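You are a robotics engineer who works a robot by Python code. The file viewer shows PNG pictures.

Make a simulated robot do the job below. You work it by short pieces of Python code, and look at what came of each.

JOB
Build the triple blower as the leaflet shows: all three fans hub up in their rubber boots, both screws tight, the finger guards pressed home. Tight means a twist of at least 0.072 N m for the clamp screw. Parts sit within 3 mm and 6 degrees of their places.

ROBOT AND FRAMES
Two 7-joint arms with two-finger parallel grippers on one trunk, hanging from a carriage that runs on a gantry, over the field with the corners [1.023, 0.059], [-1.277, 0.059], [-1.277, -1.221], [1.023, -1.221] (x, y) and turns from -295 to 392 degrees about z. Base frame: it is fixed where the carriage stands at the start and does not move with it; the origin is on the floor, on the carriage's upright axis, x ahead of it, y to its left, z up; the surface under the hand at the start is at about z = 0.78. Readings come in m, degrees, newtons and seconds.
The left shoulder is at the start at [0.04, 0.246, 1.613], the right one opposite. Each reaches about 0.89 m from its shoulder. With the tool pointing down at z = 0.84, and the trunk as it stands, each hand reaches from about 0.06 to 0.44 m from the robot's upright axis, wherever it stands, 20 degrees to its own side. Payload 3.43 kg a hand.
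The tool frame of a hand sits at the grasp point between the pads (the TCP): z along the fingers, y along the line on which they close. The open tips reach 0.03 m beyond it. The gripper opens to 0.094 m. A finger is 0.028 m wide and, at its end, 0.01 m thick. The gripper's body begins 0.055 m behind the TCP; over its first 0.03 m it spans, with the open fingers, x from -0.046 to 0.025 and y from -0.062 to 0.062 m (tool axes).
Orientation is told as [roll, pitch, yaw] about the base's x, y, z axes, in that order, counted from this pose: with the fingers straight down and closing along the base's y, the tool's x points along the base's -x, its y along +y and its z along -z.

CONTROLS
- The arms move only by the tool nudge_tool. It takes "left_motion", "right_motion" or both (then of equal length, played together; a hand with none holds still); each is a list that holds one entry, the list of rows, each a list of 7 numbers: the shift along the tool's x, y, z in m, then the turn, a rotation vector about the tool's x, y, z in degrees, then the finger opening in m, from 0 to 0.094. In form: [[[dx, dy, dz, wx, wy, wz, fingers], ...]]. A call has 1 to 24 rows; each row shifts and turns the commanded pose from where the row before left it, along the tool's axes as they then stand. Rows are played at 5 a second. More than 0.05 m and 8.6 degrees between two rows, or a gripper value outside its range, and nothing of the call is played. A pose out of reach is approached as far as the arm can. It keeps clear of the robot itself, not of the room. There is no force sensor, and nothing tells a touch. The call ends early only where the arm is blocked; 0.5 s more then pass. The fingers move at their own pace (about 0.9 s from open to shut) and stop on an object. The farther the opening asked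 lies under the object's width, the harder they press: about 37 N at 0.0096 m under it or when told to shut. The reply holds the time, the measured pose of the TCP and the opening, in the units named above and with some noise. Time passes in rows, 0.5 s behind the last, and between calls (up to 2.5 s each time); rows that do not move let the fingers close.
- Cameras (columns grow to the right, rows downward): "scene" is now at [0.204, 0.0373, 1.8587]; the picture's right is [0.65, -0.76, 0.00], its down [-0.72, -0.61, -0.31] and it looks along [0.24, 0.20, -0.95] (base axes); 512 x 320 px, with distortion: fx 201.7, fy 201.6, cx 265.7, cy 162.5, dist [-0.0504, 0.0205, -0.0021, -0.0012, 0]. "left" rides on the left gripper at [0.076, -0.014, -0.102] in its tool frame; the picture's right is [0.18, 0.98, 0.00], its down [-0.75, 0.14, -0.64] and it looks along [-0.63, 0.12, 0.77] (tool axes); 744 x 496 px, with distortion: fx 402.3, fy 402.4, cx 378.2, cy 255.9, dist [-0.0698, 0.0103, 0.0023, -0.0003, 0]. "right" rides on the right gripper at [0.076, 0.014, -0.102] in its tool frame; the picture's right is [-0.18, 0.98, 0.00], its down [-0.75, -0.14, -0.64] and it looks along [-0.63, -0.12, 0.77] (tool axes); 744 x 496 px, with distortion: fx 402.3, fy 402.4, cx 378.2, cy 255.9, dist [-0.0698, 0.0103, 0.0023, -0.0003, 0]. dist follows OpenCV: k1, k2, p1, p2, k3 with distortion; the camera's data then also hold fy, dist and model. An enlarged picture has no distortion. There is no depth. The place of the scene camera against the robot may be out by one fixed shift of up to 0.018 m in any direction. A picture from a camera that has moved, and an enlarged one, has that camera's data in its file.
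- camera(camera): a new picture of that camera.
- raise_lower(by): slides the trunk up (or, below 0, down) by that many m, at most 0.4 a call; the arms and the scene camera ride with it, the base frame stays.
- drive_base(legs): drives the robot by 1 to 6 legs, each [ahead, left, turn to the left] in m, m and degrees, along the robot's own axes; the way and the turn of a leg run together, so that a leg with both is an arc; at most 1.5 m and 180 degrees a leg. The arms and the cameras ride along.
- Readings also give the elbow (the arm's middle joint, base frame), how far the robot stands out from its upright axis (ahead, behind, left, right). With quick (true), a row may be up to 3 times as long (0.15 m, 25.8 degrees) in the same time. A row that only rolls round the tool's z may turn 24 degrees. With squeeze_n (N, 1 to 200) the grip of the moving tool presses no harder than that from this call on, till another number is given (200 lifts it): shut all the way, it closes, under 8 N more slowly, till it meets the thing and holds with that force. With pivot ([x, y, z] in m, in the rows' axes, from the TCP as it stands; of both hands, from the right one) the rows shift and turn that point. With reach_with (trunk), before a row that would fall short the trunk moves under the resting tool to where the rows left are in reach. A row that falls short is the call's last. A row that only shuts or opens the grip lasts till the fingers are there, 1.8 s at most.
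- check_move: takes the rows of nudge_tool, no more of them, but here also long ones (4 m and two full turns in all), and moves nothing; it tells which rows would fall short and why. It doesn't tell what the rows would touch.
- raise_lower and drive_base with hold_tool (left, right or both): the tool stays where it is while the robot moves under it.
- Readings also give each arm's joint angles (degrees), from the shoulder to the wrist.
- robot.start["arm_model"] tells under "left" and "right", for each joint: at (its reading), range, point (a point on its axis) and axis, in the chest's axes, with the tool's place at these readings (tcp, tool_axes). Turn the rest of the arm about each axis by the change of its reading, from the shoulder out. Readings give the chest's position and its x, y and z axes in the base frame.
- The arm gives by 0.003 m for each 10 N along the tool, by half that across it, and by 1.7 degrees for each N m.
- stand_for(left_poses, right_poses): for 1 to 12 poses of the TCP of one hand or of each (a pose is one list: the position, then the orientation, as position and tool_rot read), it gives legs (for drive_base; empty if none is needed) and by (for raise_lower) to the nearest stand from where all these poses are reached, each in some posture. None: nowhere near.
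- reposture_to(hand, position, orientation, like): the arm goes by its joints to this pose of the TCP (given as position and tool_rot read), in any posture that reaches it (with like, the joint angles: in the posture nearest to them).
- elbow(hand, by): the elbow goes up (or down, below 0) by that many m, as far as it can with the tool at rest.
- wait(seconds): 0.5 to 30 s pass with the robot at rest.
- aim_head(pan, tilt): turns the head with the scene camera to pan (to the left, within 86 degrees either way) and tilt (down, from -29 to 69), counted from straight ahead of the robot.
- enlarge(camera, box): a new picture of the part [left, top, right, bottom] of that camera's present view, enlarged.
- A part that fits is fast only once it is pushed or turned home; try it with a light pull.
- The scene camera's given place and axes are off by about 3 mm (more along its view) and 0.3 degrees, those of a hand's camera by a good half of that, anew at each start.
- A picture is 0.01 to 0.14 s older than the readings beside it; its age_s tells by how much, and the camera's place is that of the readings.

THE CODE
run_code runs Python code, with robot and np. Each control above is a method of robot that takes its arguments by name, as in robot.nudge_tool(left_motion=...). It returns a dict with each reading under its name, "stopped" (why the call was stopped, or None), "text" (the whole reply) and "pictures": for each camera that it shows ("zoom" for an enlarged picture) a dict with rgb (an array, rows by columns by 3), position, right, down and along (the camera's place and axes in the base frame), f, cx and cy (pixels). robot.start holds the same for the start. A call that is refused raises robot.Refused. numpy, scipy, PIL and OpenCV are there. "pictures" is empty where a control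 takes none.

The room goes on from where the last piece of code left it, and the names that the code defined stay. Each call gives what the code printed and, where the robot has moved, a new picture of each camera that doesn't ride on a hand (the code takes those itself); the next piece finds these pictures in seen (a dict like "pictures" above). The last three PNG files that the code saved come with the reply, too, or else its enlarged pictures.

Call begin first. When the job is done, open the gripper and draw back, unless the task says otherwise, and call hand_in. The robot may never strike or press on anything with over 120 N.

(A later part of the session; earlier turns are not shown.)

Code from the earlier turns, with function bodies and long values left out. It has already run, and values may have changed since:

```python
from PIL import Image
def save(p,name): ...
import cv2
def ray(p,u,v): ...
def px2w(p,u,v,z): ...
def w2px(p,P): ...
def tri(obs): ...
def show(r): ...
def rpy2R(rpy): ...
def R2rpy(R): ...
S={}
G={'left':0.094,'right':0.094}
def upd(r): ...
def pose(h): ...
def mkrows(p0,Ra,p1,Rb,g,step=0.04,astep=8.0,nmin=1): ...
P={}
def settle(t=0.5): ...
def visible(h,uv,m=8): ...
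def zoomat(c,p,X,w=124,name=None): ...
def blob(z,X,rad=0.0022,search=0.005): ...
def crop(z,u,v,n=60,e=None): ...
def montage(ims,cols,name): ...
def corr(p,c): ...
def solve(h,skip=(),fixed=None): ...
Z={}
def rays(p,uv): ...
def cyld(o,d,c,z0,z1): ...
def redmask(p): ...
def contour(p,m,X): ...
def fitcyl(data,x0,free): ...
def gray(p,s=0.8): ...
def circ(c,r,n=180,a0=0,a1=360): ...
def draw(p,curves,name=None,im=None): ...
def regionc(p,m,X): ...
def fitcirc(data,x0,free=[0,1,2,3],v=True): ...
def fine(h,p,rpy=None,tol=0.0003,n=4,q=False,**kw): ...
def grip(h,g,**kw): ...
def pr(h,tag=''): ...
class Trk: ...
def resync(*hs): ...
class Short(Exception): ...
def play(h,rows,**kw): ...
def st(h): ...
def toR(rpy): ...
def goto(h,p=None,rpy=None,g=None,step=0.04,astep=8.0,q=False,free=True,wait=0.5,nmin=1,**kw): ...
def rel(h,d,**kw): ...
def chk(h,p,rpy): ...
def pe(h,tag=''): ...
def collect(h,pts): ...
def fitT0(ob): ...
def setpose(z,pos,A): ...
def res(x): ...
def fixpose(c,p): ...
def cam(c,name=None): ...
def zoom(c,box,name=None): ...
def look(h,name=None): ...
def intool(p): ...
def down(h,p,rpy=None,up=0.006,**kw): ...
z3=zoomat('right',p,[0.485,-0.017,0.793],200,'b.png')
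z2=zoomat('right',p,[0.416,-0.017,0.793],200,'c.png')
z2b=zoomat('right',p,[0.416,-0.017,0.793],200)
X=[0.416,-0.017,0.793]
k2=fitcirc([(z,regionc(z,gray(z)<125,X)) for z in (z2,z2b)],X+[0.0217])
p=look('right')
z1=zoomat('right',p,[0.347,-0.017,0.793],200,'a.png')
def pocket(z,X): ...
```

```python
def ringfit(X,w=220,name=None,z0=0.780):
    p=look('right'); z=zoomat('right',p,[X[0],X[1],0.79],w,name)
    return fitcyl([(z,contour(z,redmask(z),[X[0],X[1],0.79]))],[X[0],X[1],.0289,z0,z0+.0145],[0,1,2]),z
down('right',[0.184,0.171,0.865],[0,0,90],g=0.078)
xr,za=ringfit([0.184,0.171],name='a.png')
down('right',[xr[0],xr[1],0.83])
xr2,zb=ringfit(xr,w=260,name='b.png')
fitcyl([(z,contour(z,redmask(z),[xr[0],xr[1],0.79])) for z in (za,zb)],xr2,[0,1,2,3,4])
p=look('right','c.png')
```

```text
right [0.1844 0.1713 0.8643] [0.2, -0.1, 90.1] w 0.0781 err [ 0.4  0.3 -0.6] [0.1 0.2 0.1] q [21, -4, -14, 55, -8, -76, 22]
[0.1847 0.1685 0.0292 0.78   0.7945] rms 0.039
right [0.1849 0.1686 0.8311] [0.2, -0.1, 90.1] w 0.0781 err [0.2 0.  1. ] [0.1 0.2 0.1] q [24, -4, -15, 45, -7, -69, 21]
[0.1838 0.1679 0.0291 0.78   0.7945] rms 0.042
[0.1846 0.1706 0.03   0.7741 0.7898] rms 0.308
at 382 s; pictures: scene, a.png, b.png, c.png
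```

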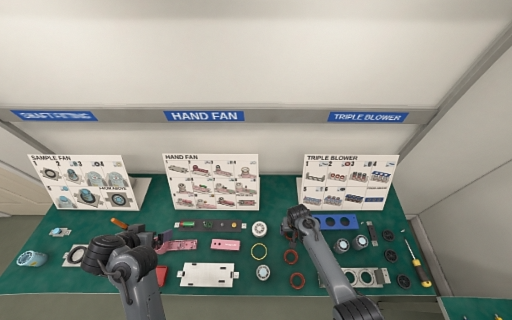

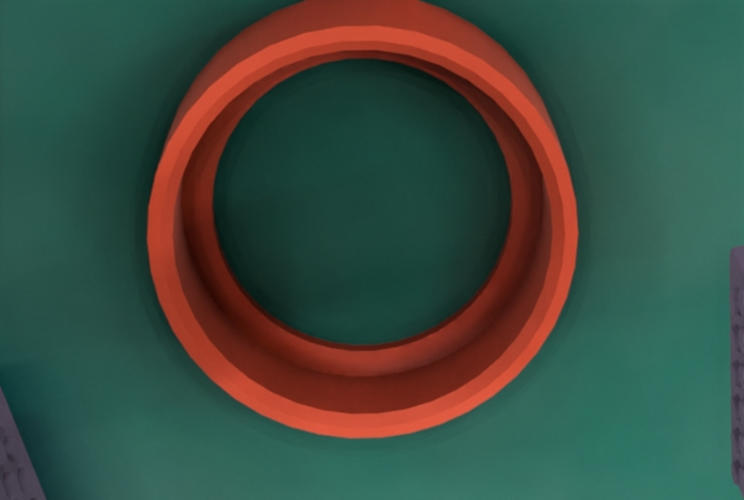

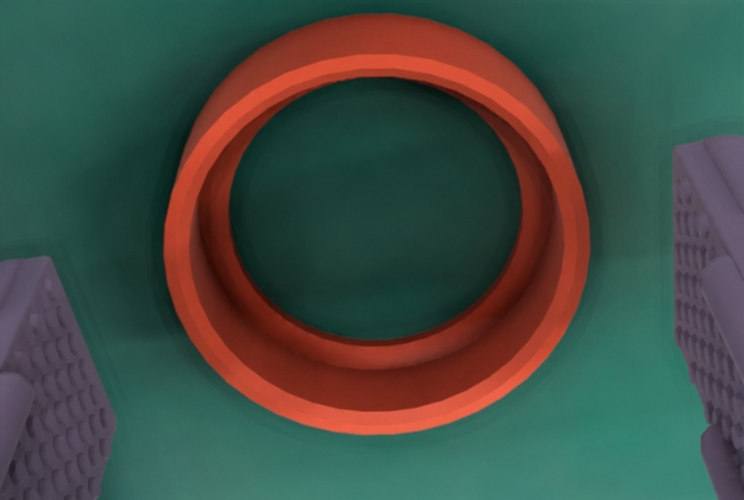

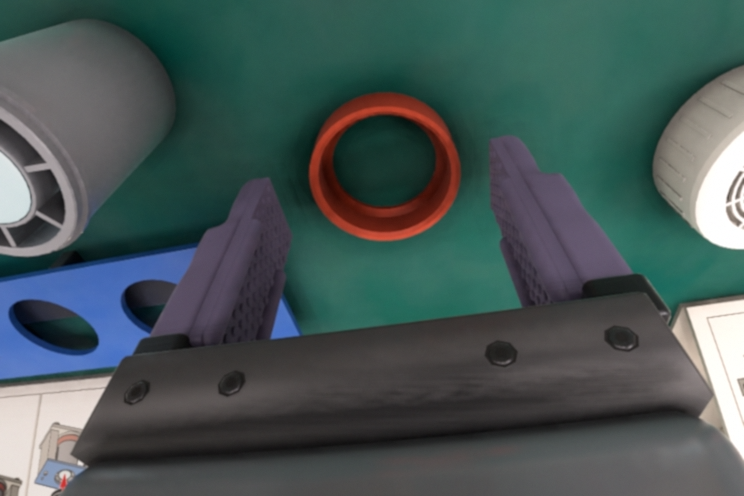

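```python
def grip(h,g,**kw):
    G[h]=g; r=play(h,[[0,0,0,0,0,0,g]],**kw); settle(1.0); st(h)
goto('right',[0.1840,0.168,0.8175],step=0.003)
grip('right',0.0,squeeze_n=15)
p=look('right','a.png')
rel('right',[0,0,0.02],step=0.005);goto('right',[0.184,0.15,0.92])
p=look('right','b.png')
def ringintool(name=None):
    p=intool(look('right'));z=intool(zoomat('right',p,[0,0,0.028],280,name))
    c=contour(z,redmask(z),[0,0,0.028]); o,d=rays(z,c); q=o+d*((0.023-o[2])/d[:,2])[:,None]
    c=c[np.abs(q[:,1])<0.023]
    return fitcyl([(z,c)],[0,0,.029,0.023,0.0375],[0,1,3,4])
rt=ringintool('c.png')
```

```text
right [0.1836 0.1677 0.8187] [0.2, -0.1, 90.1] w 0.0781 err [-0.3 -0.3  1.1] [0.1 0.2 0.1] q [26, -5, -15, 40, -6, -66, 21]
right [0.1849 0.1678 0.818 ] [0.2, -0.1, 90.1] w 0.0563 err [ 1.  -0.2  0.4] [0.1 0.2 0.1] q [26, -5, -15, 40, -6, -66, 21]
right [0.1839 0.169  0.8387] [0.2, -0.1, 90.1] w 0.0563 err [-0.   0.9  1. ] [0.  0.2 0.1] q [23, -4, -15, 48, -7, -71, 21]
right [0.1827 0.1513 0.9225] [0.2, -0.1, 90.1] w 0.0563 err [-1.3  1.2  2.3] [0.  0.1 0.1] q [15, -3, -13, 73, -8, -88, 22]
[ 0.0007 -0.0001  0.029   0.0226  0.0376] rms 0.038
at 391 s; pictures: scene, a.png, b.png, c.png
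```

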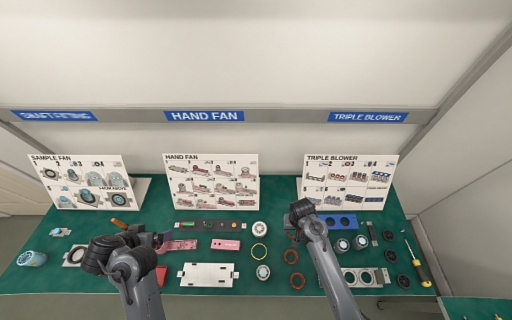

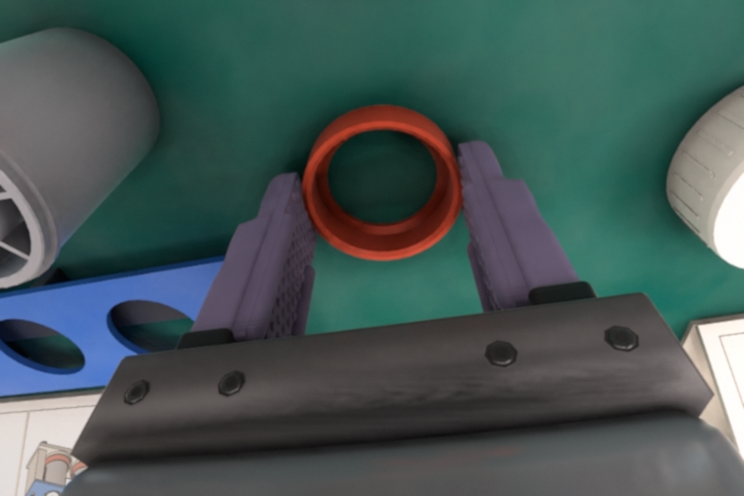

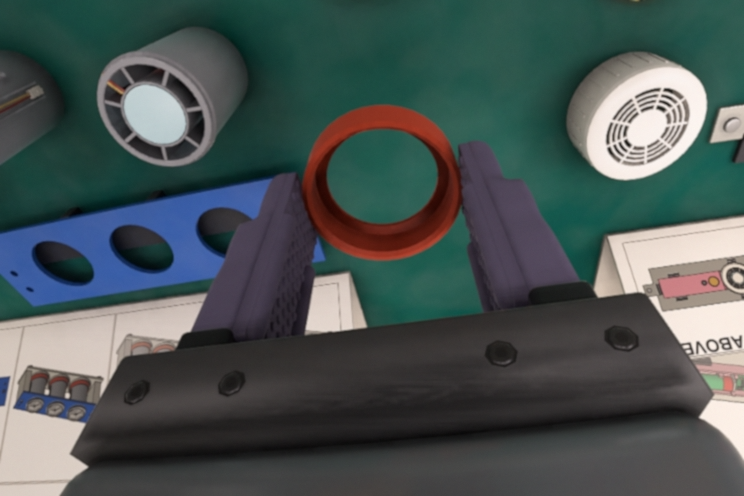

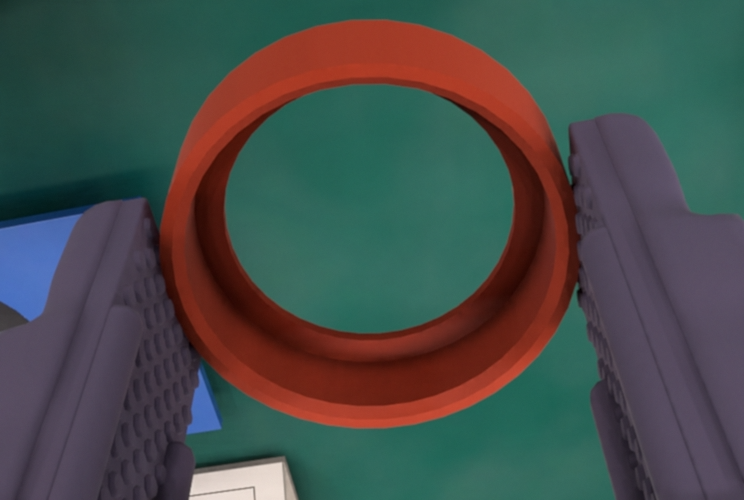

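```python
def place_tcp(target,off,rpy): return np.array(target)-toR(rpy)@np.array(off)
goto('right',[0.30,0.05,0.93],[0,0,45],q=True);goto('right',[0.4856,-0.0166,0.93],[0,0,0],q=True)
off=[rt[0],rt[1],rt[4]]
down('right',place_tcp([0.4856,-0.0166,0.835],off,[0,0,0]))
def pkview(c,name):
    p=look('right');z=zoomat('right',p,[c[0],c[1],0.80],280)
    draw(z,[circ([c[0],c[1],0.7923],0.022),circ([c[0],c[1],0.7923],0.0295),circ([c[0],c[1],0.7975],0.0338)],name);return z
pkview([0.4856,-0.0166],'a.png')
goto('right',place_tcp([0.4856,-0.0166,0.802],off,[0,0,0]),step=0.005)
pkview([0.4856,-0.0166],'b.png');p=look('right','c.png')
```

```text
right [ 0.4886 -0.0165  0.8744] [-0.1, -0.1, 0.2] w 0.0563 err [ 2.2 -0.1  1.6] [-0.1 -0.1  0.2] q [-4, -5, 30, 90, 19, -84, 41]
right [ 0.4852 -0.0156  0.8411] [-0.1, -0.1, 0.2] w 0.0563 err [-1.2  0.8  1.4] [-0.1 -0.1  0.2] q [-2, -6, 32, 83, 18, -78, 41]
at 400 s; pictures: scene, a.png, b.png, c.png
```

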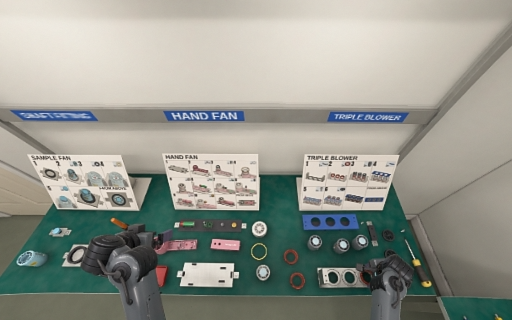

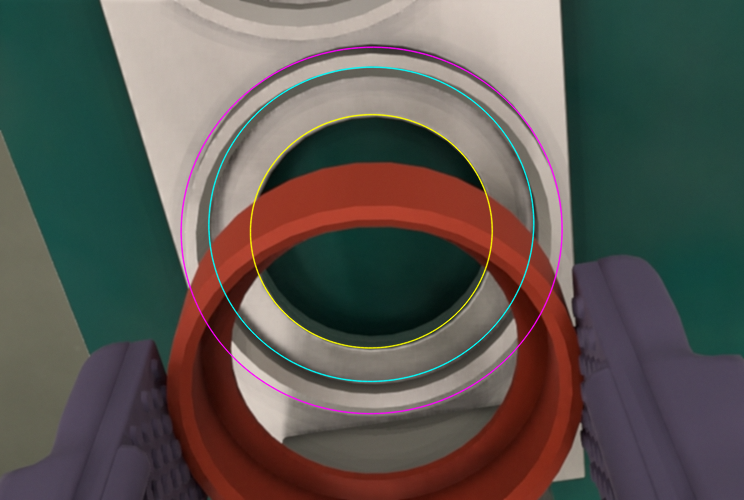

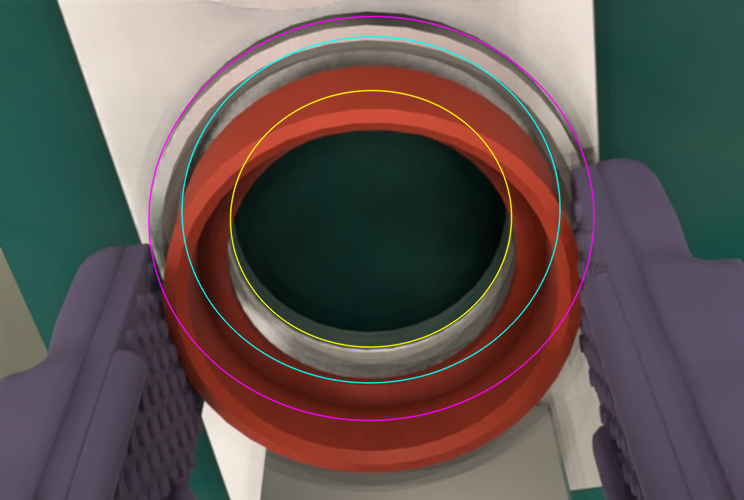

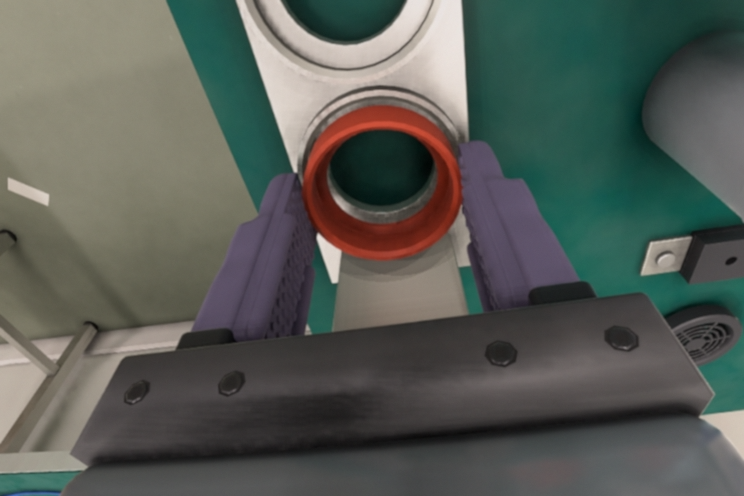

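```python
goto('right',place_tcp([0.4856,-0.0166,0.7945],off,[0,0,0]),step=0.0015,free=False);pkview([0.4856,-0.0166],'a.png')
goto('right',place_tcp([0.4856,-0.0166,0.7908],off,[0,0,0]),step=0.001,free=False);pkview([0.4856,-0.0166],'b.png')
ringintool('c.png')
```

```text
right [ 0.4877 -0.0154  0.8307] [-0.2, -0.1, 0.2] w 0.0563 err [ 1.4  1.1 -1.4] [-0.2 -0.1  0.2] q [-2, -6, 33, 81, 17, -76, 40]
right [ 0.4874 -0.016   0.8308] [0.0, 0.0, 0.2] w 0.0563 err [1.1 0.5 2.4] [0.  0.  0.2] q [-2, -5, 33, 81, 15, -76, 43]
[0.0079 0.0006 0.029  0.014  0.0236] rms 0.17
at 404 s; pictures: scene, a.png, b.png, c.png
```

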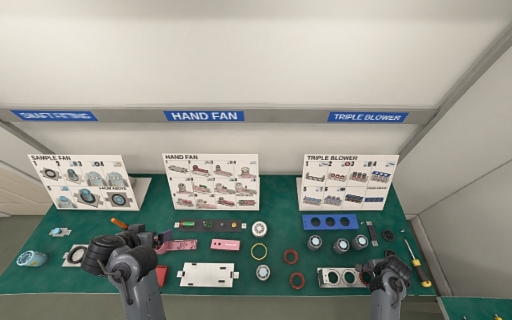

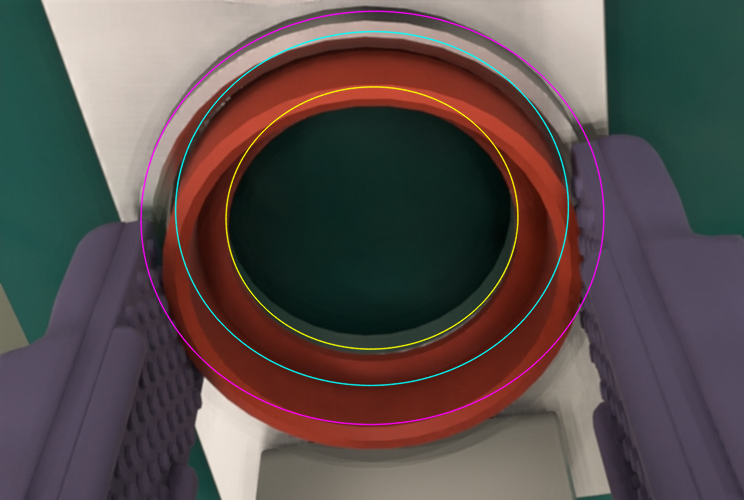

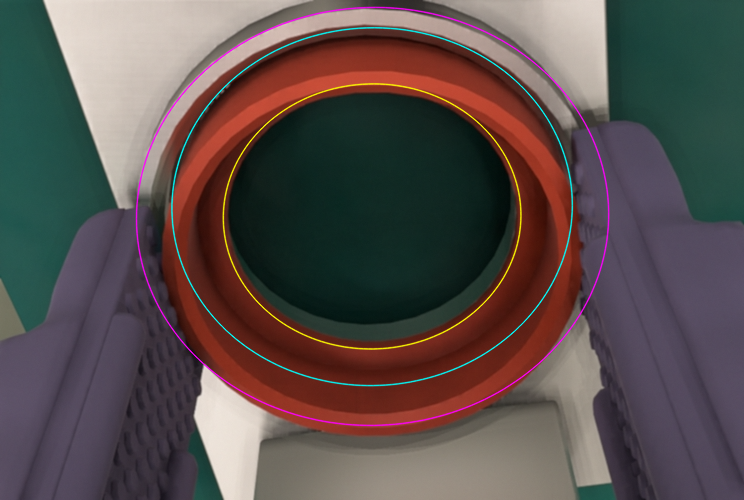

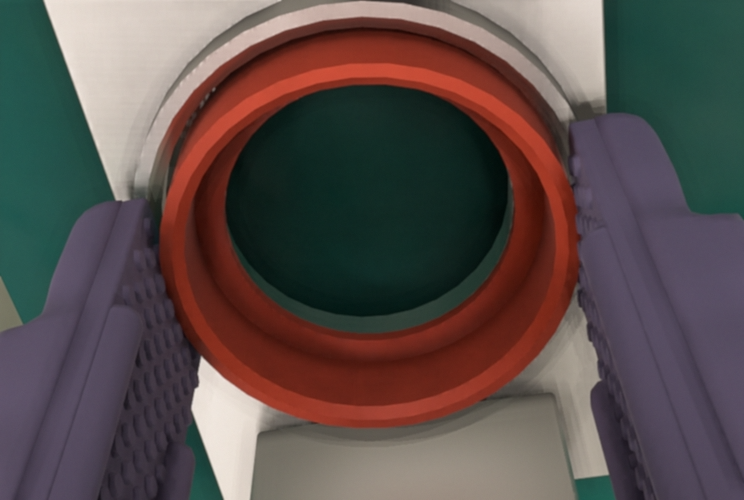

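```python
rel('right',[0,0,0.001],free=False,q=True)
grip('right',0.072)
goto('right',[0.4856,-0.0166,0.88],step=0.01)
p=look('right');z=zoomat('right',p,[0.4856,-0.0166,0.80],220)
draw(z,[circ([0.4856,-0.0166,0.7923+0.015],0.029),circ([0.4856,-0.0166,0.7975],0.0338)],'a.png')
goto('right',[0.4856,-0.0166,0.93],q=True);goto('right',[0.177,0.0666,0.93],[0,0,0],g=0.078,q=True)
down('right',[0.177,0.0666,0.84]);xr,_=ringfit([0.177,0.0666],260,'b.png')
goto('right',[xr[0],xr[1],0.8175],step=0.003);grip('right',0.0,squeeze_n=15)
rel('right',[0,0,0.02],step=0.005,q=True);rel('right',[0,0,0.09]);rt=ringintool('c.png')
```

```text
right [ 0.4874 -0.016   0.8309] [-0.1, 0.0, 0.2] w 0.0725 err [1.1 0.5 1.5] [-0.1  0.   0.2] q [-2, -5, 33, 81, 15, -76, 43]
right [ 0.4856 -0.0155  0.8806] [-0.1, 0.0, 0.1] w 0.0725 err [-0.1  0.9  0.6] [-0.1  0.   0.1] q [-5, -5, 29, 91, 18, -85, 43]
right [0.1767 0.0668 0.8406] [-0.1, -0.1, 0.3] w 0.0784 err [-0.3  0.2  0.5] [-0.1 -0.1  0.3] q [3, -7, -16, 72, 25, -76, 82]
[0.1771 0.0666 0.0293 0.78   0.7945] rms 0.053
right [0.1781 0.0657 0.8185] [-0.1, -0.1, 0.3] w 0.0784 err [ 0.9 -0.8  0.9] [-0.1 -0.1  0.3] q [4, -9, -14, 67, 24, -72, 82]
right [0.1783 0.0659 0.8171] [-0.1, -0.1, 0.3] w 0.0567 err [ 1.1 -0.6 -0.5] [-0.1 -0.1  0.3] q [4, -9, -14, 67, 24, -72, 82]
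right [0.1786 0.0666 0.9276] [-0.1, -0.1, 0.3] w 0.0567 err [ 1.3  0.  -0. ] [-0.  -0.1  0.2] q [3, 0, -26, 89, 33, -92, 82]
[ 0.0001 -0.0001  0.029   0.0219  0.0369] rms 0.044
at 424 s; pictures: scene, a.png, b.png, c.png
```

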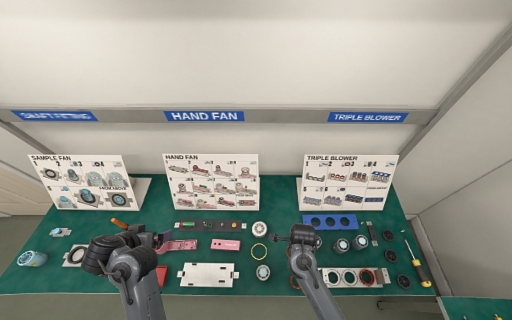

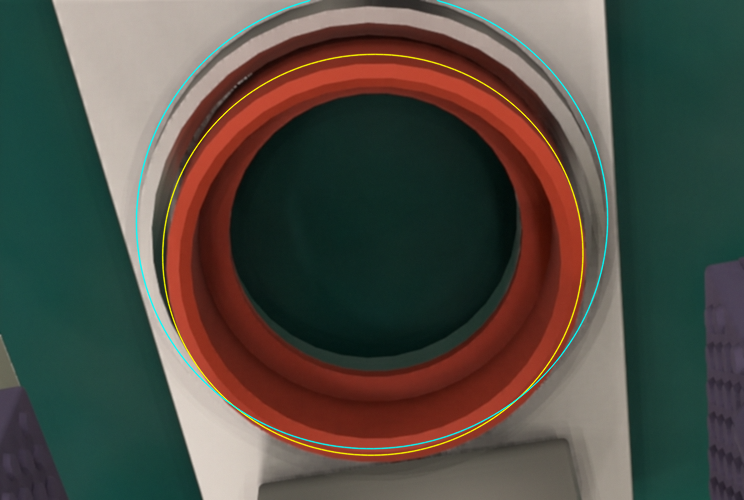

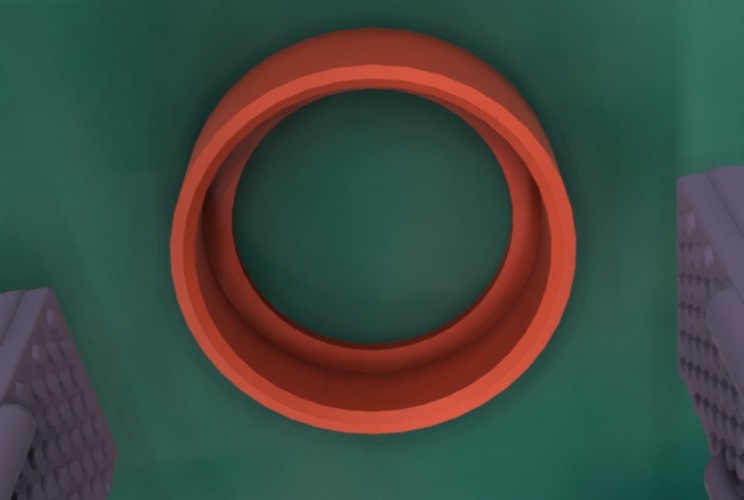

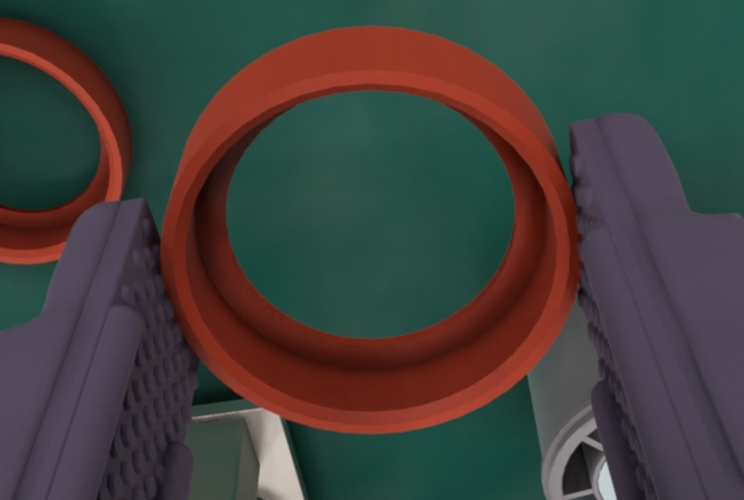

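```python
def setring(c,rpy,rt):
    off=[rt[0],rt[1],rt[4]]
    goto('right',[c[0],c[1],0.93],rpy,q=True)
    down('right',place_tcp([c[0],c[1],0.835],off,rpy),q=True) if False else down('right',place_tcp([c[0],c[1],0.835],off,rpy))
    pkview(c,'a.png')
    goto('right',place_tcp([c[0],c[1],0.802],off,rpy),step=0.005)
    pkview(c,'b.png')
    return off
off=setring([0.4158,-0.0166],[0,0,0],rt)
```

```text
right [ 0.4156 -0.016   0.8726] [0.0, 0.0, -0.2] w 0.0567 err [-0.4  0.5  0.7] [-0.  -0.  -0.2] q [-10, -6, 18, 94, 23, -82, 49]
right [ 0.4155 -0.0168  0.8385] [0.0, 0.0, -0.2] w 0.0567 err [-0.4 -0.3 -0.4] [-0.  -0.  -0.2] q [-8, -8, 21, 88, 19, -77, 50]
at 431 s; pictures: scene, a.png, b.png
```

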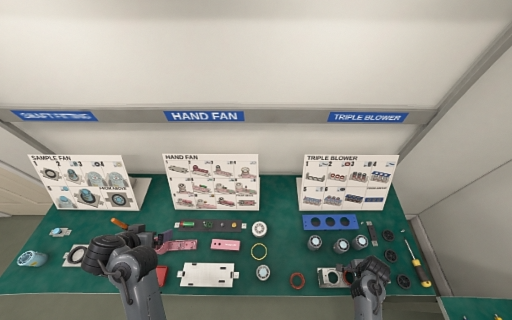

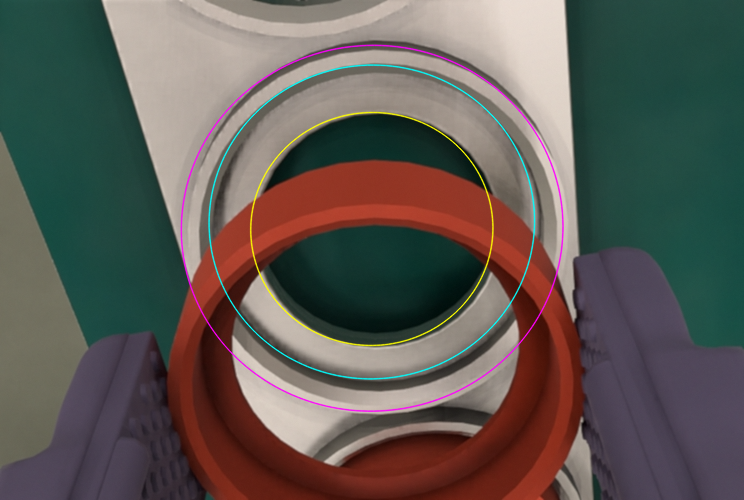

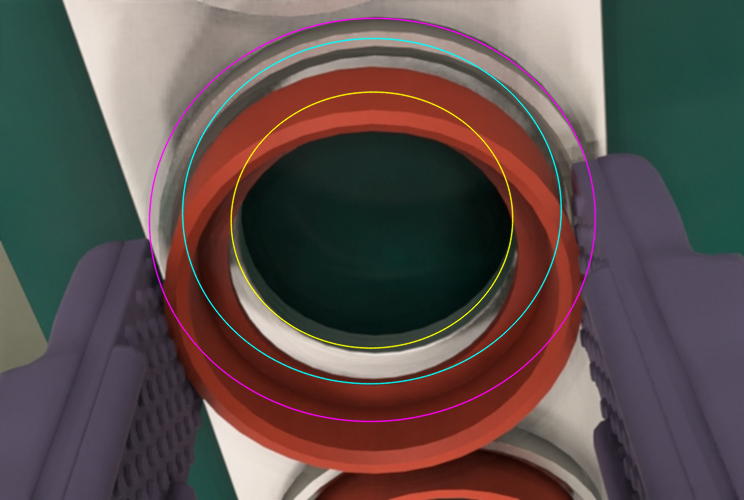

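```python
def seat(c,off,rpy,name='a.png'):
    goto('right',place_tcp([c[0],c[1],0.801],off,rpy),free=False,q=True)
    goto('right',place_tcp([c[0],c[1],0.791],off,rpy),step=0.001,free=False)
    rel('right',[0,0,0.0008],free=False,q=True)
    grip('right',0.072)
    goto('right',[c[0],c[1],0.88],step=0.01)
    p=look('right');z=zoomat('right',p,[c[0],c[1],0.80],240)
    draw(z,[circ([c[0],c[1],0.7923+0.015],0.029),circ([c[0],c[1],0.7975],0.0338)],name)
    goto('right',[c[0],c[1],0.93],q=True)
seat([0.4161,-0.016],off,[0,0,0])
goto('right',[0.30,-0.02,0.94],[0,0,45],q=True)
goto('right',[0.19,-0.035,0.93],[0,0,90],g=0.078,q=True)
down('right',[0.19,-0.035,0.875]);xr,_=ringfit([0.19,-0.035],240,'b.png');p=look('right','c.png')
```

```text
right [ 0.418  -0.0157  0.8301] [0.0, 0.0, -0.2] w 0.0567 err [1.8 0.2 2.2] [-0.  -0.  -0.2] q [-7, -8, 22, 86, 18, -76, 50]
right [ 0.4143 -0.0153  0.8285] [0.0, -0.1, -0.3] w 0.0715 err [-1.9  0.6 -0.2] [-0.  -0.1 -0.3] q [-7, -8, 22, 85, 18, -75, 50]
right [ 0.4175 -0.0145  0.8798] [0.0, -0.1, -0.2] w 0.0715 err [ 1.3  1.4 -0.2] [-0.  -0.1 -0.2] q [-10, -6, 18, 96, 21, -84, 51]
right [ 0.1897 -0.0332  0.876 ] [0.0, 0.0, 89.8] w 0.0778 err [-0.3  1.6  1. ] [ 0.  -0.  -0.2] q [-13, 6, -22, 98, -4, -83, 26]
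[ 0.1981 -0.0269  0.0292  0.78    0.7945] rms 0.044
at 448 s; pictures: scene, a.png, b.png, c.png
```

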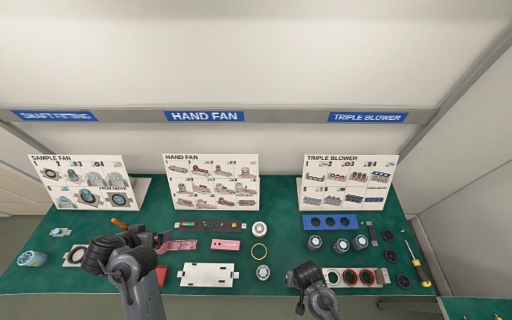

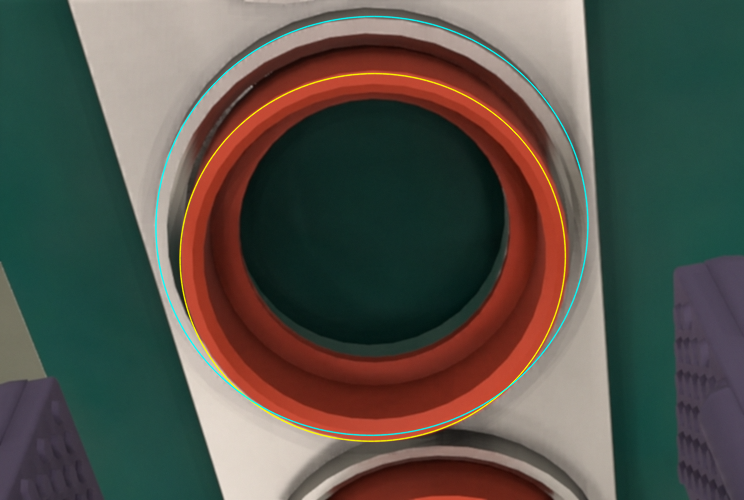

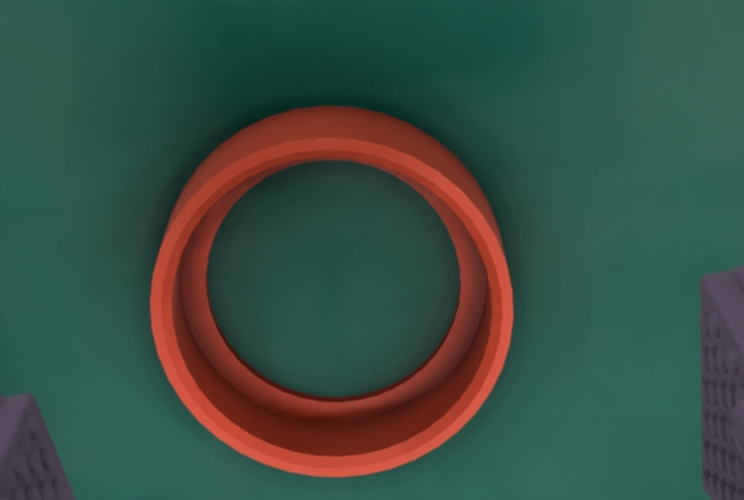

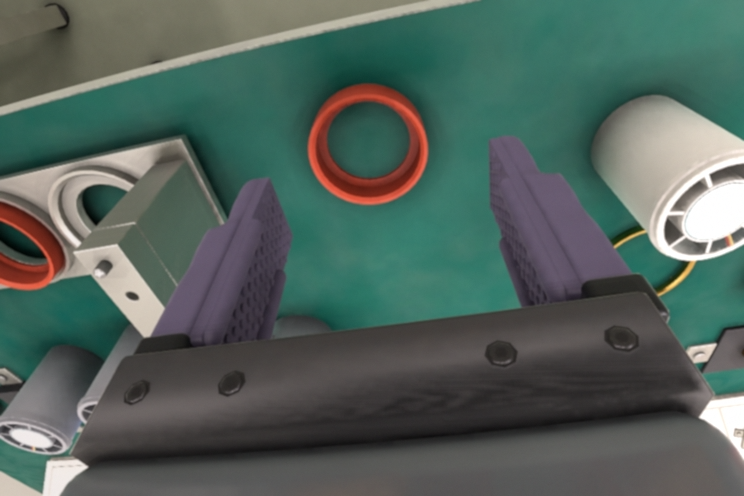

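```python
down('right',[xr[0],xr[1],0.84]);xr,_=ringfit(xr,260,'b.png')
goto('right',[xr[0],xr[1],0.8175],step=0.003);grip('right',0.0,squeeze_n=15)
rel('right',[0,0,0.02],step=0.005,q=True);rel('right',[0,0,0.09]);rt=ringintool('c.png')
goto('right',[0.30,-0.02,0.93],[0,0,135],q=True)
off=setring([0.3465,-0.0162],[0,0,180],rt)
```

```text
right [ 0.1967 -0.0269  0.8399] [0.0, 0.0, 89.8] w 0.0778 err [-1.4 -0.  -0. ] [ 0.1 -0.  -0.1] q [-11, 5, -20, 90, -4, -78, 25]
[ 0.1988 -0.0264  0.0292  0.78    0.7945] rms 0.044
right [ 0.1981 -0.0263  0.8185] [0.0, 0.0, 89.8] w 0.0778 err [-0.6  0.   0.9] [ 0.1 -0.  -0.1] q [-10, 5, -21, 85, -4, -74, 25]
right [ 0.198  -0.0263  0.8185] [0.0, 0.0, 89.8] w 0.0573 err [-0.7  0.   0.9] [ 0.1 -0.  -0.1] q [-10, 5, -21, 85, -4, -74, 25]
right [ 0.2001 -0.0264  0.9273] [0.0, 0.0, 89.8] w 0.0573 err [ 1.2 -0.1 -0.3] [ 0.1 -0.  -0.1] q [-14, 5, -19, 107, -4, -91, 24]
[ 0.0006 -0.0002  0.029   0.0212  0.0364] rms 0.037
right [ 0.3457 -0.0165  0.8718] [0.0, 0.2, 180.0] w 0.0573 err [-0.3 -0.1  0.4] [-0.  -0.2  0. ] q [-12, 5, 10, 94, -45, -80, -53]
right [ 0.3456 -0.0159  0.8372] [0.0, 0.2, 180.0] w 0.0573 err [-0.3  0.4 -1.1] [-0.  -0.2  0. ] q [-11, 10, 3, 88, -39, -73, -53]
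at 468 s; pictures: scene, c.png, a.png, b.png
```

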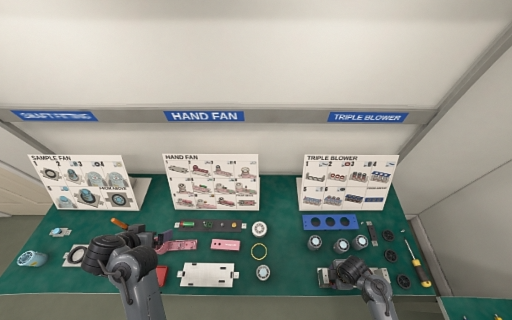

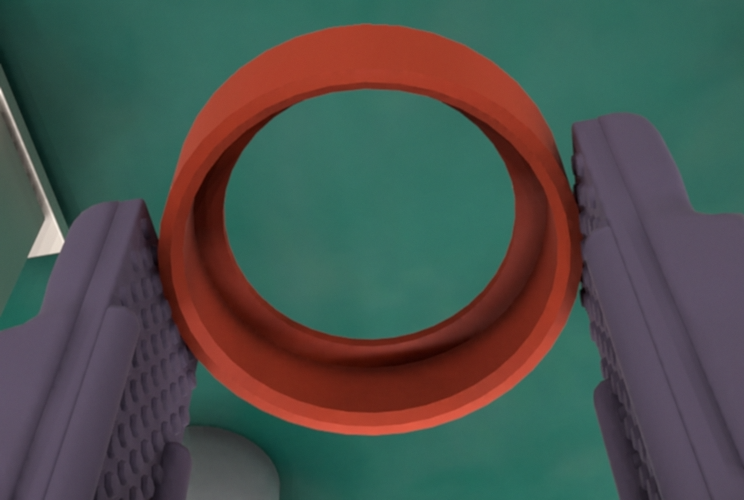

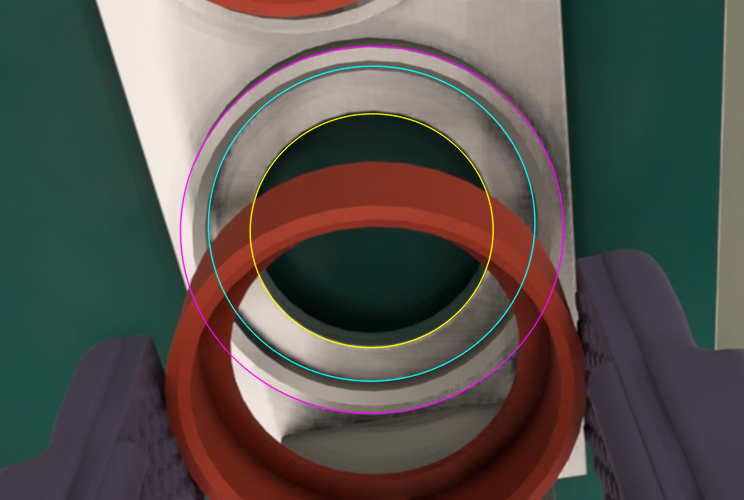

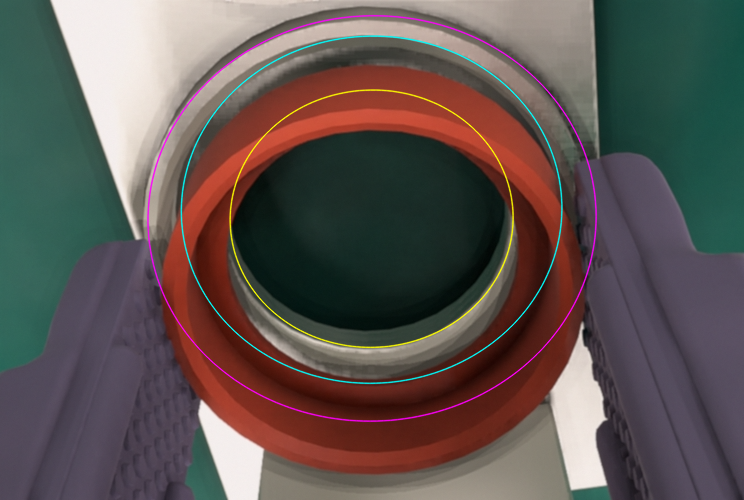

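```python
seat([0.3467,-0.016],off,[0,0,180])
goto('right',[0.40,-0.02,0.95],[0,0,135],q=True);goto('right',[0.416,-0.03,0.95],[0,0,90],g=0.094);P['j']=look('right','b.png')
goto('right',[0.39,0.10,0.96],[0,0,90]);P['k']=look('right','c.png')
```

```text
right [ 0.3452 -0.0142  0.8291] [0.0, 0.2, 180.0] w 0.0573 err [-0.9  2.   1.7] [-0.  -0.2  0. ] q [-11, 11, 1, 86, -38, -72, -53]
right [ 0.3464 -0.0163  0.8288] [-0.1, 0.2, 180.0] w 0.0721 err [ 0.3 -0.1  0.6] [ 0.1 -0.2  0. ] q [-11, 12, 1, 86, -38, -71, -53]
right [ 0.3465 -0.0157  0.8791] [-0.1, 0.2, 180.0] w 0.0721 err [-0.2  0.3 -0.9] [ 0.1 -0.2  0. ] q [-12, 4, 11, 96, -48, -82, -53]
right [ 0.4153 -0.0294  0.9496] [0.1, -0.3, 90.0] w 0.0939 err [-0.7  0.6 -0.4] [0.3 0.1 0. ] q [-13, -9, 27, 110, -19, -95, -9]
right [0.3891 0.0997 0.9597] [0.1, -0.3, 90.0] w 0.0939 err [-0.9 -0.3 -0.3] [0.3 0.1 0. ] q [5, -1, 16, 92, -15, -96, -1]
at 484 s; pictures: scene, a.png, b.png, c.png
```

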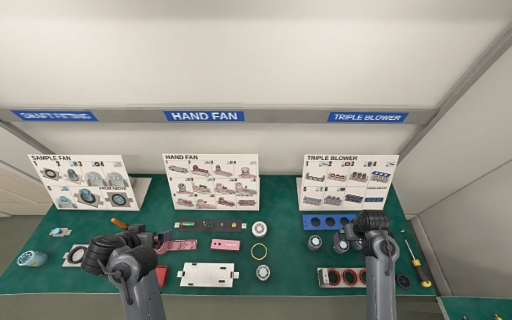

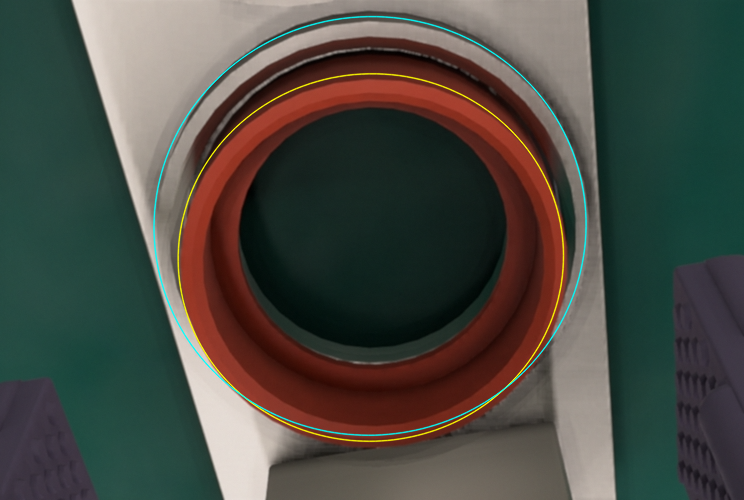

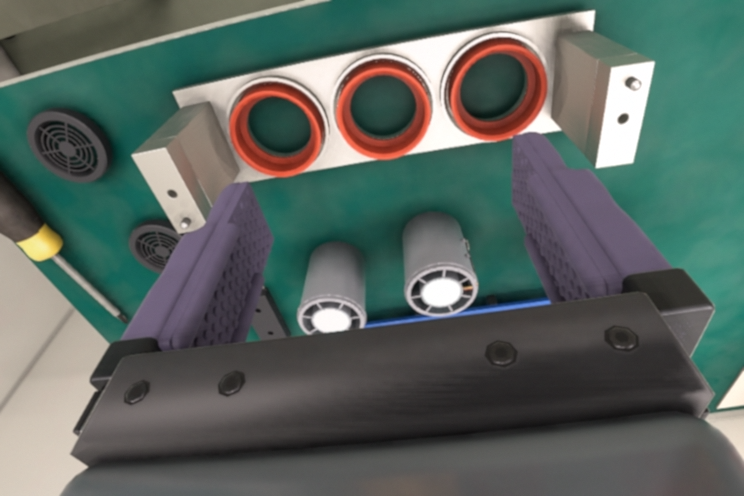

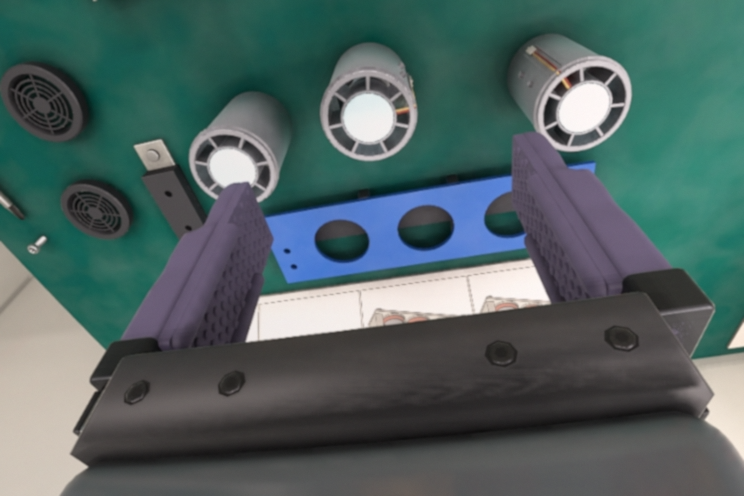

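```python
goto('right',[0.45,0.10,1.0],[0,-45,90]);p=look('right','a.png');P['leaf']=p
```

```text
right [0.4485 0.1008 1.0012] [-0.2, -44.8, 90.3] w 0.0939 err [-1.2  0.6  1.1] [-0.2 -0.1  0.1] q [-7, -11, 40, 106, -41, -51, 0]
at 486 s; pictures: scene, a.png
```

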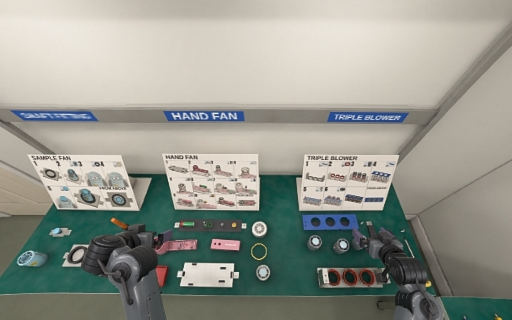

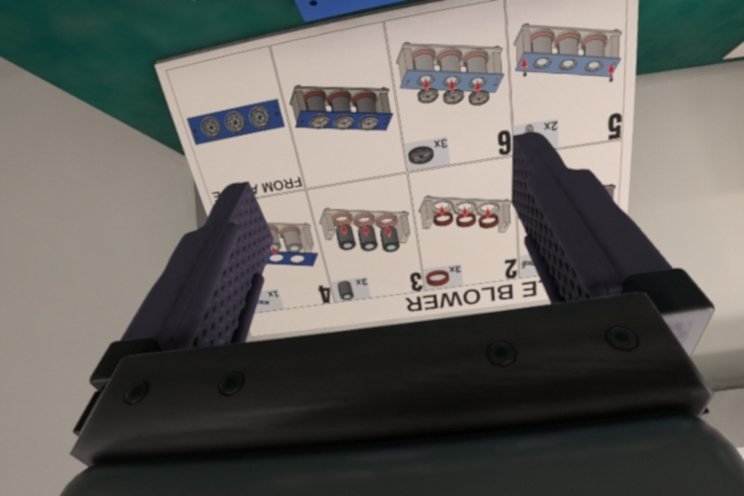

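```python
def z180(c,box,name):
    z=zoom(c,box); Image.fromarray(np.asarray(z['rgb']).astype('uint8')[::-1,::-1]).save(name); return z
z180('right',[290,195,446,305],'a.png');z180('right',[370,35,560,172],'b.png');z180('right',[175,70,400,160],'c.png')
```

```text
at 486 s; pictures: a.png, b.png, c.png
```

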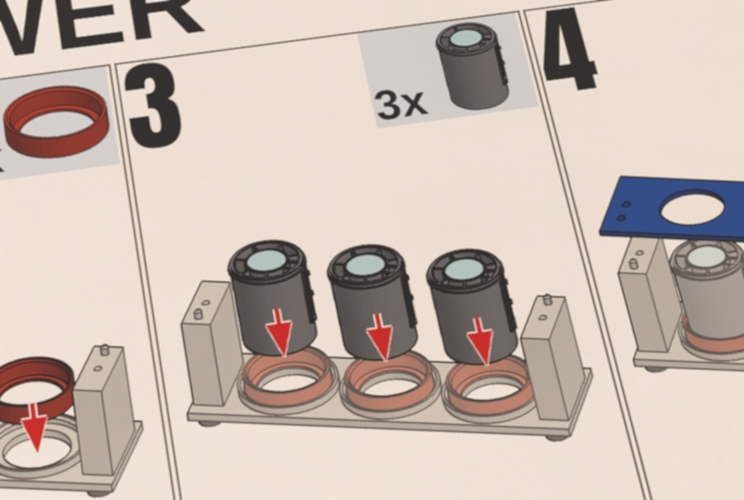

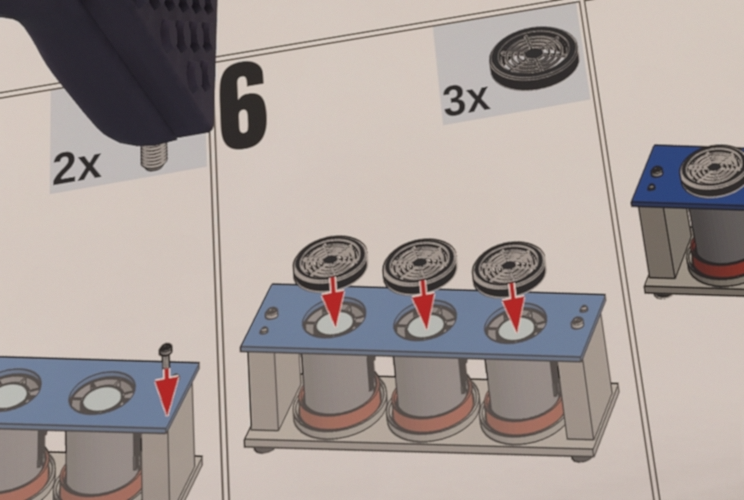

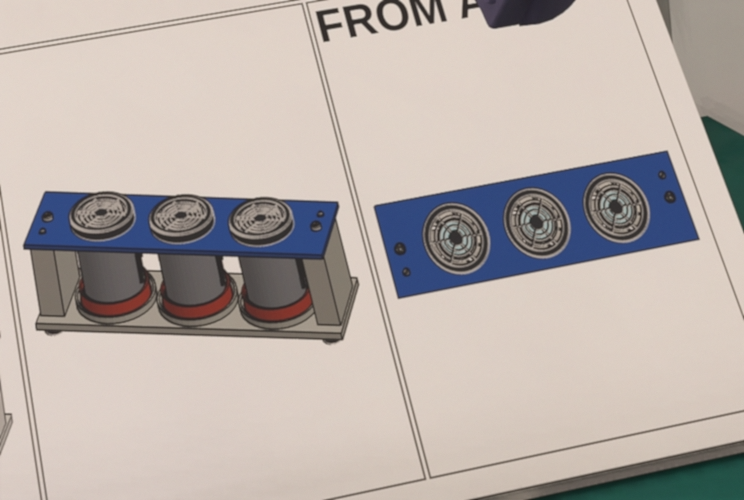

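```python
goto('right',[0.56,0.18,0.93],[0,-45,90]);p=look('right','a.png')
```

```text
right [0.5617 0.1802 0.9304] [-0.2, -44.8, 90.3] w 0.0939 err [1.7 0.3 0.3] [-0.2 -0.1  0.2] q [9, 8, 41, 70, -37, -38, -8]
at 488 s; pictures: scene, a.png
```

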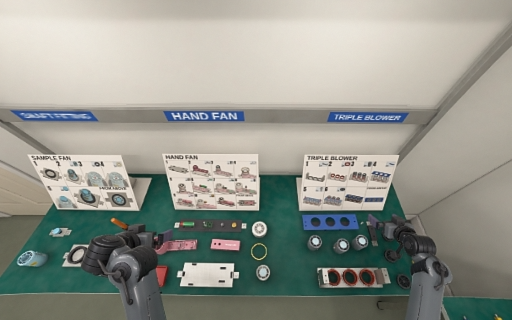

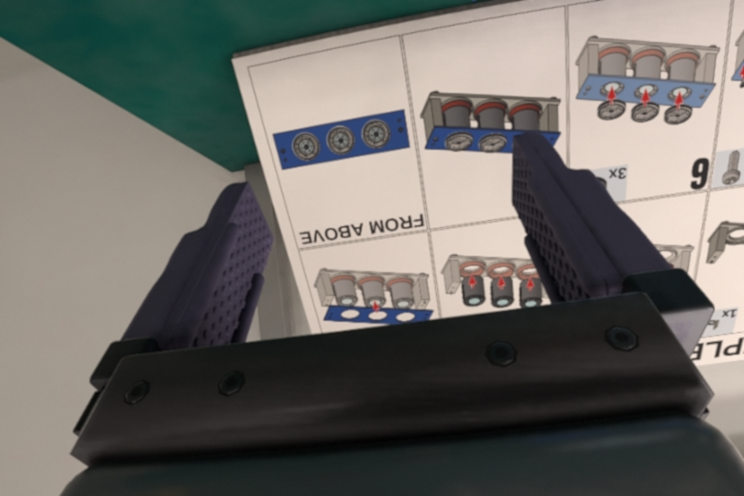

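```python
z180('right',[272,92,412,186],'a.png');z180('right',[310,250,440,336],'b.png')
goto('right',[0.48,0.12,0.95],[0,0,90],q=True);down('right',[0.48,0.12,0.92]);p=look('right');Z['f1a']=zoomat('right',p,[0.48,0.12,0.83],260,'c.png')
```

```text
right [0.4808 0.1211 0.9194] [-0.1, 0.1, 89.9] w 0.0939 err [ 0.8  1.1 -0.5] [-0.1 -0.1 -0.1] q [12, 8, 25, 73, -31, -87, 5]
at 493 s; pictures: scene, a.png, b.png, c.png
```

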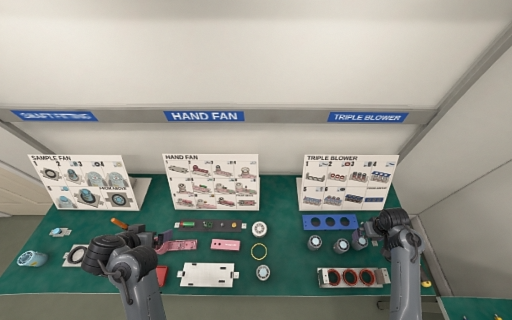

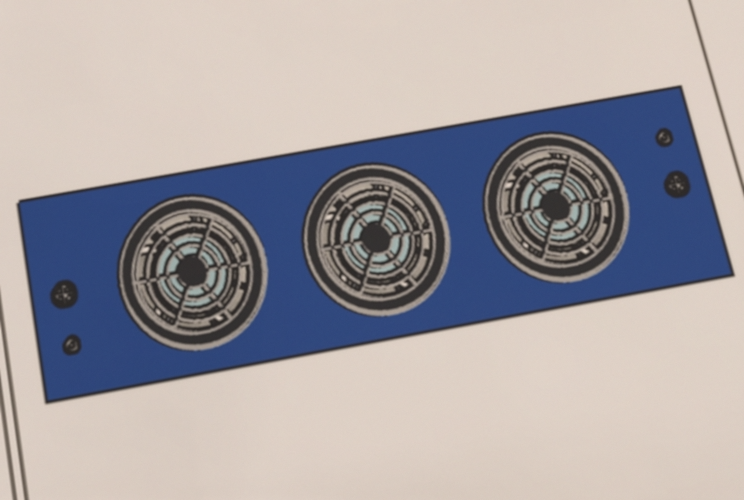

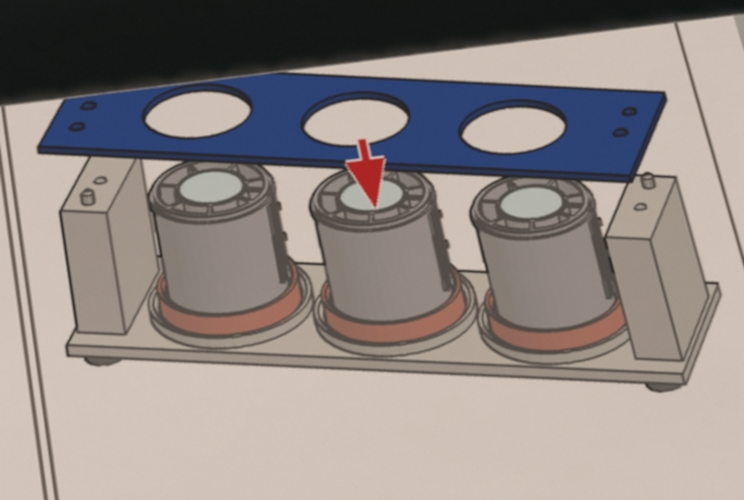

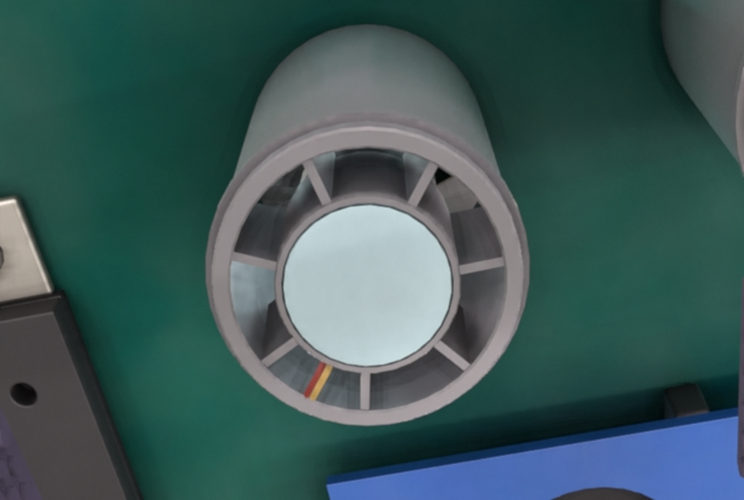

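```python
def hubc(z,X):
    a=np.asarray(z['rgb']).astype(float);g=cv2.GaussianBlur(a[...,1],(0,0),0.8);u,v=w2px(z,X)[0]
    c0=np.median(g[int(v)-5:int(v)+6,int(u)-5:int(u)+6])
    return regionc(z,cv2.morphologyEx((g>c0*0.86).astype('uint8'),cv2.MORPH_OPEN,np.ones((5,5))),X)
def wireaz(z,c):
    a=np.asarray(z['rgb']).astype(float);m=(a[...,0]-a[...,2]>45)
    vv,uu=np.nonzero(m);o,d=rays(z,np.c_[uu,vv]);q=o+d*((c[2]-0.002-o[2])/d[:,2])[:,None]-c[:3]
    r=np.hypot(q[:,0],q[:,1]);k=(r>0.013)&(r<0.023)
    return round(float(np.degrees(np.angle(np.mean((q[k,0]+1j*q[k,1])/r[k])))),1),int(k.sum())
FA={1:[0.48,0.12,0.844],2:[0.395,0.10,0.844],3:[0.283,0.115,0.844]}
ims=[]
for n,yaws in ((1,(20,150)),(2,(150,20)),(3,(20,150))):
    zs=[]
    for yw in yaws:
        X=FA[n]
        goto('right',[X[0],X[1],0.93],[0,0,yw],q=True);goto('right',[X[0],X[1],0.92],q=True,step=0.004)
        p=look('right');zs.append(zoomat('right',p,X,260))
    c=fitcirc([(z,hubc(z,X)) for z in zs],list(X)+[0.012]);FA[n]=c
    print(n,[wireaz(z,c) for z in zs])
    ims+=[cv2.resize(draw(z,[circ(c[:3],c[3]),circ(c[:3],0.0255),circ([c[0],c[1],0.78],0.0255)]),None,fx=0.6,fy=0.6,interpolation=cv2.INTER_AREA) for z in zs]
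montage(ims,2,'m.png')
```

```text
[0.4814 0.1181 0.8474 0.0135] med 0.137
1 [(50.3, 451), (55.7, 540)]
[0.3969 0.1036 0.8474 0.0134] med 0.042
2 [(-179.2, 485), (-178.3, 685)]
[0.28   0.1177 0.8474 0.0134] med 0.103
3 [(-52.8, 541), (-56.3, 747)]
at 520 s; pictures: scene, m.png
```

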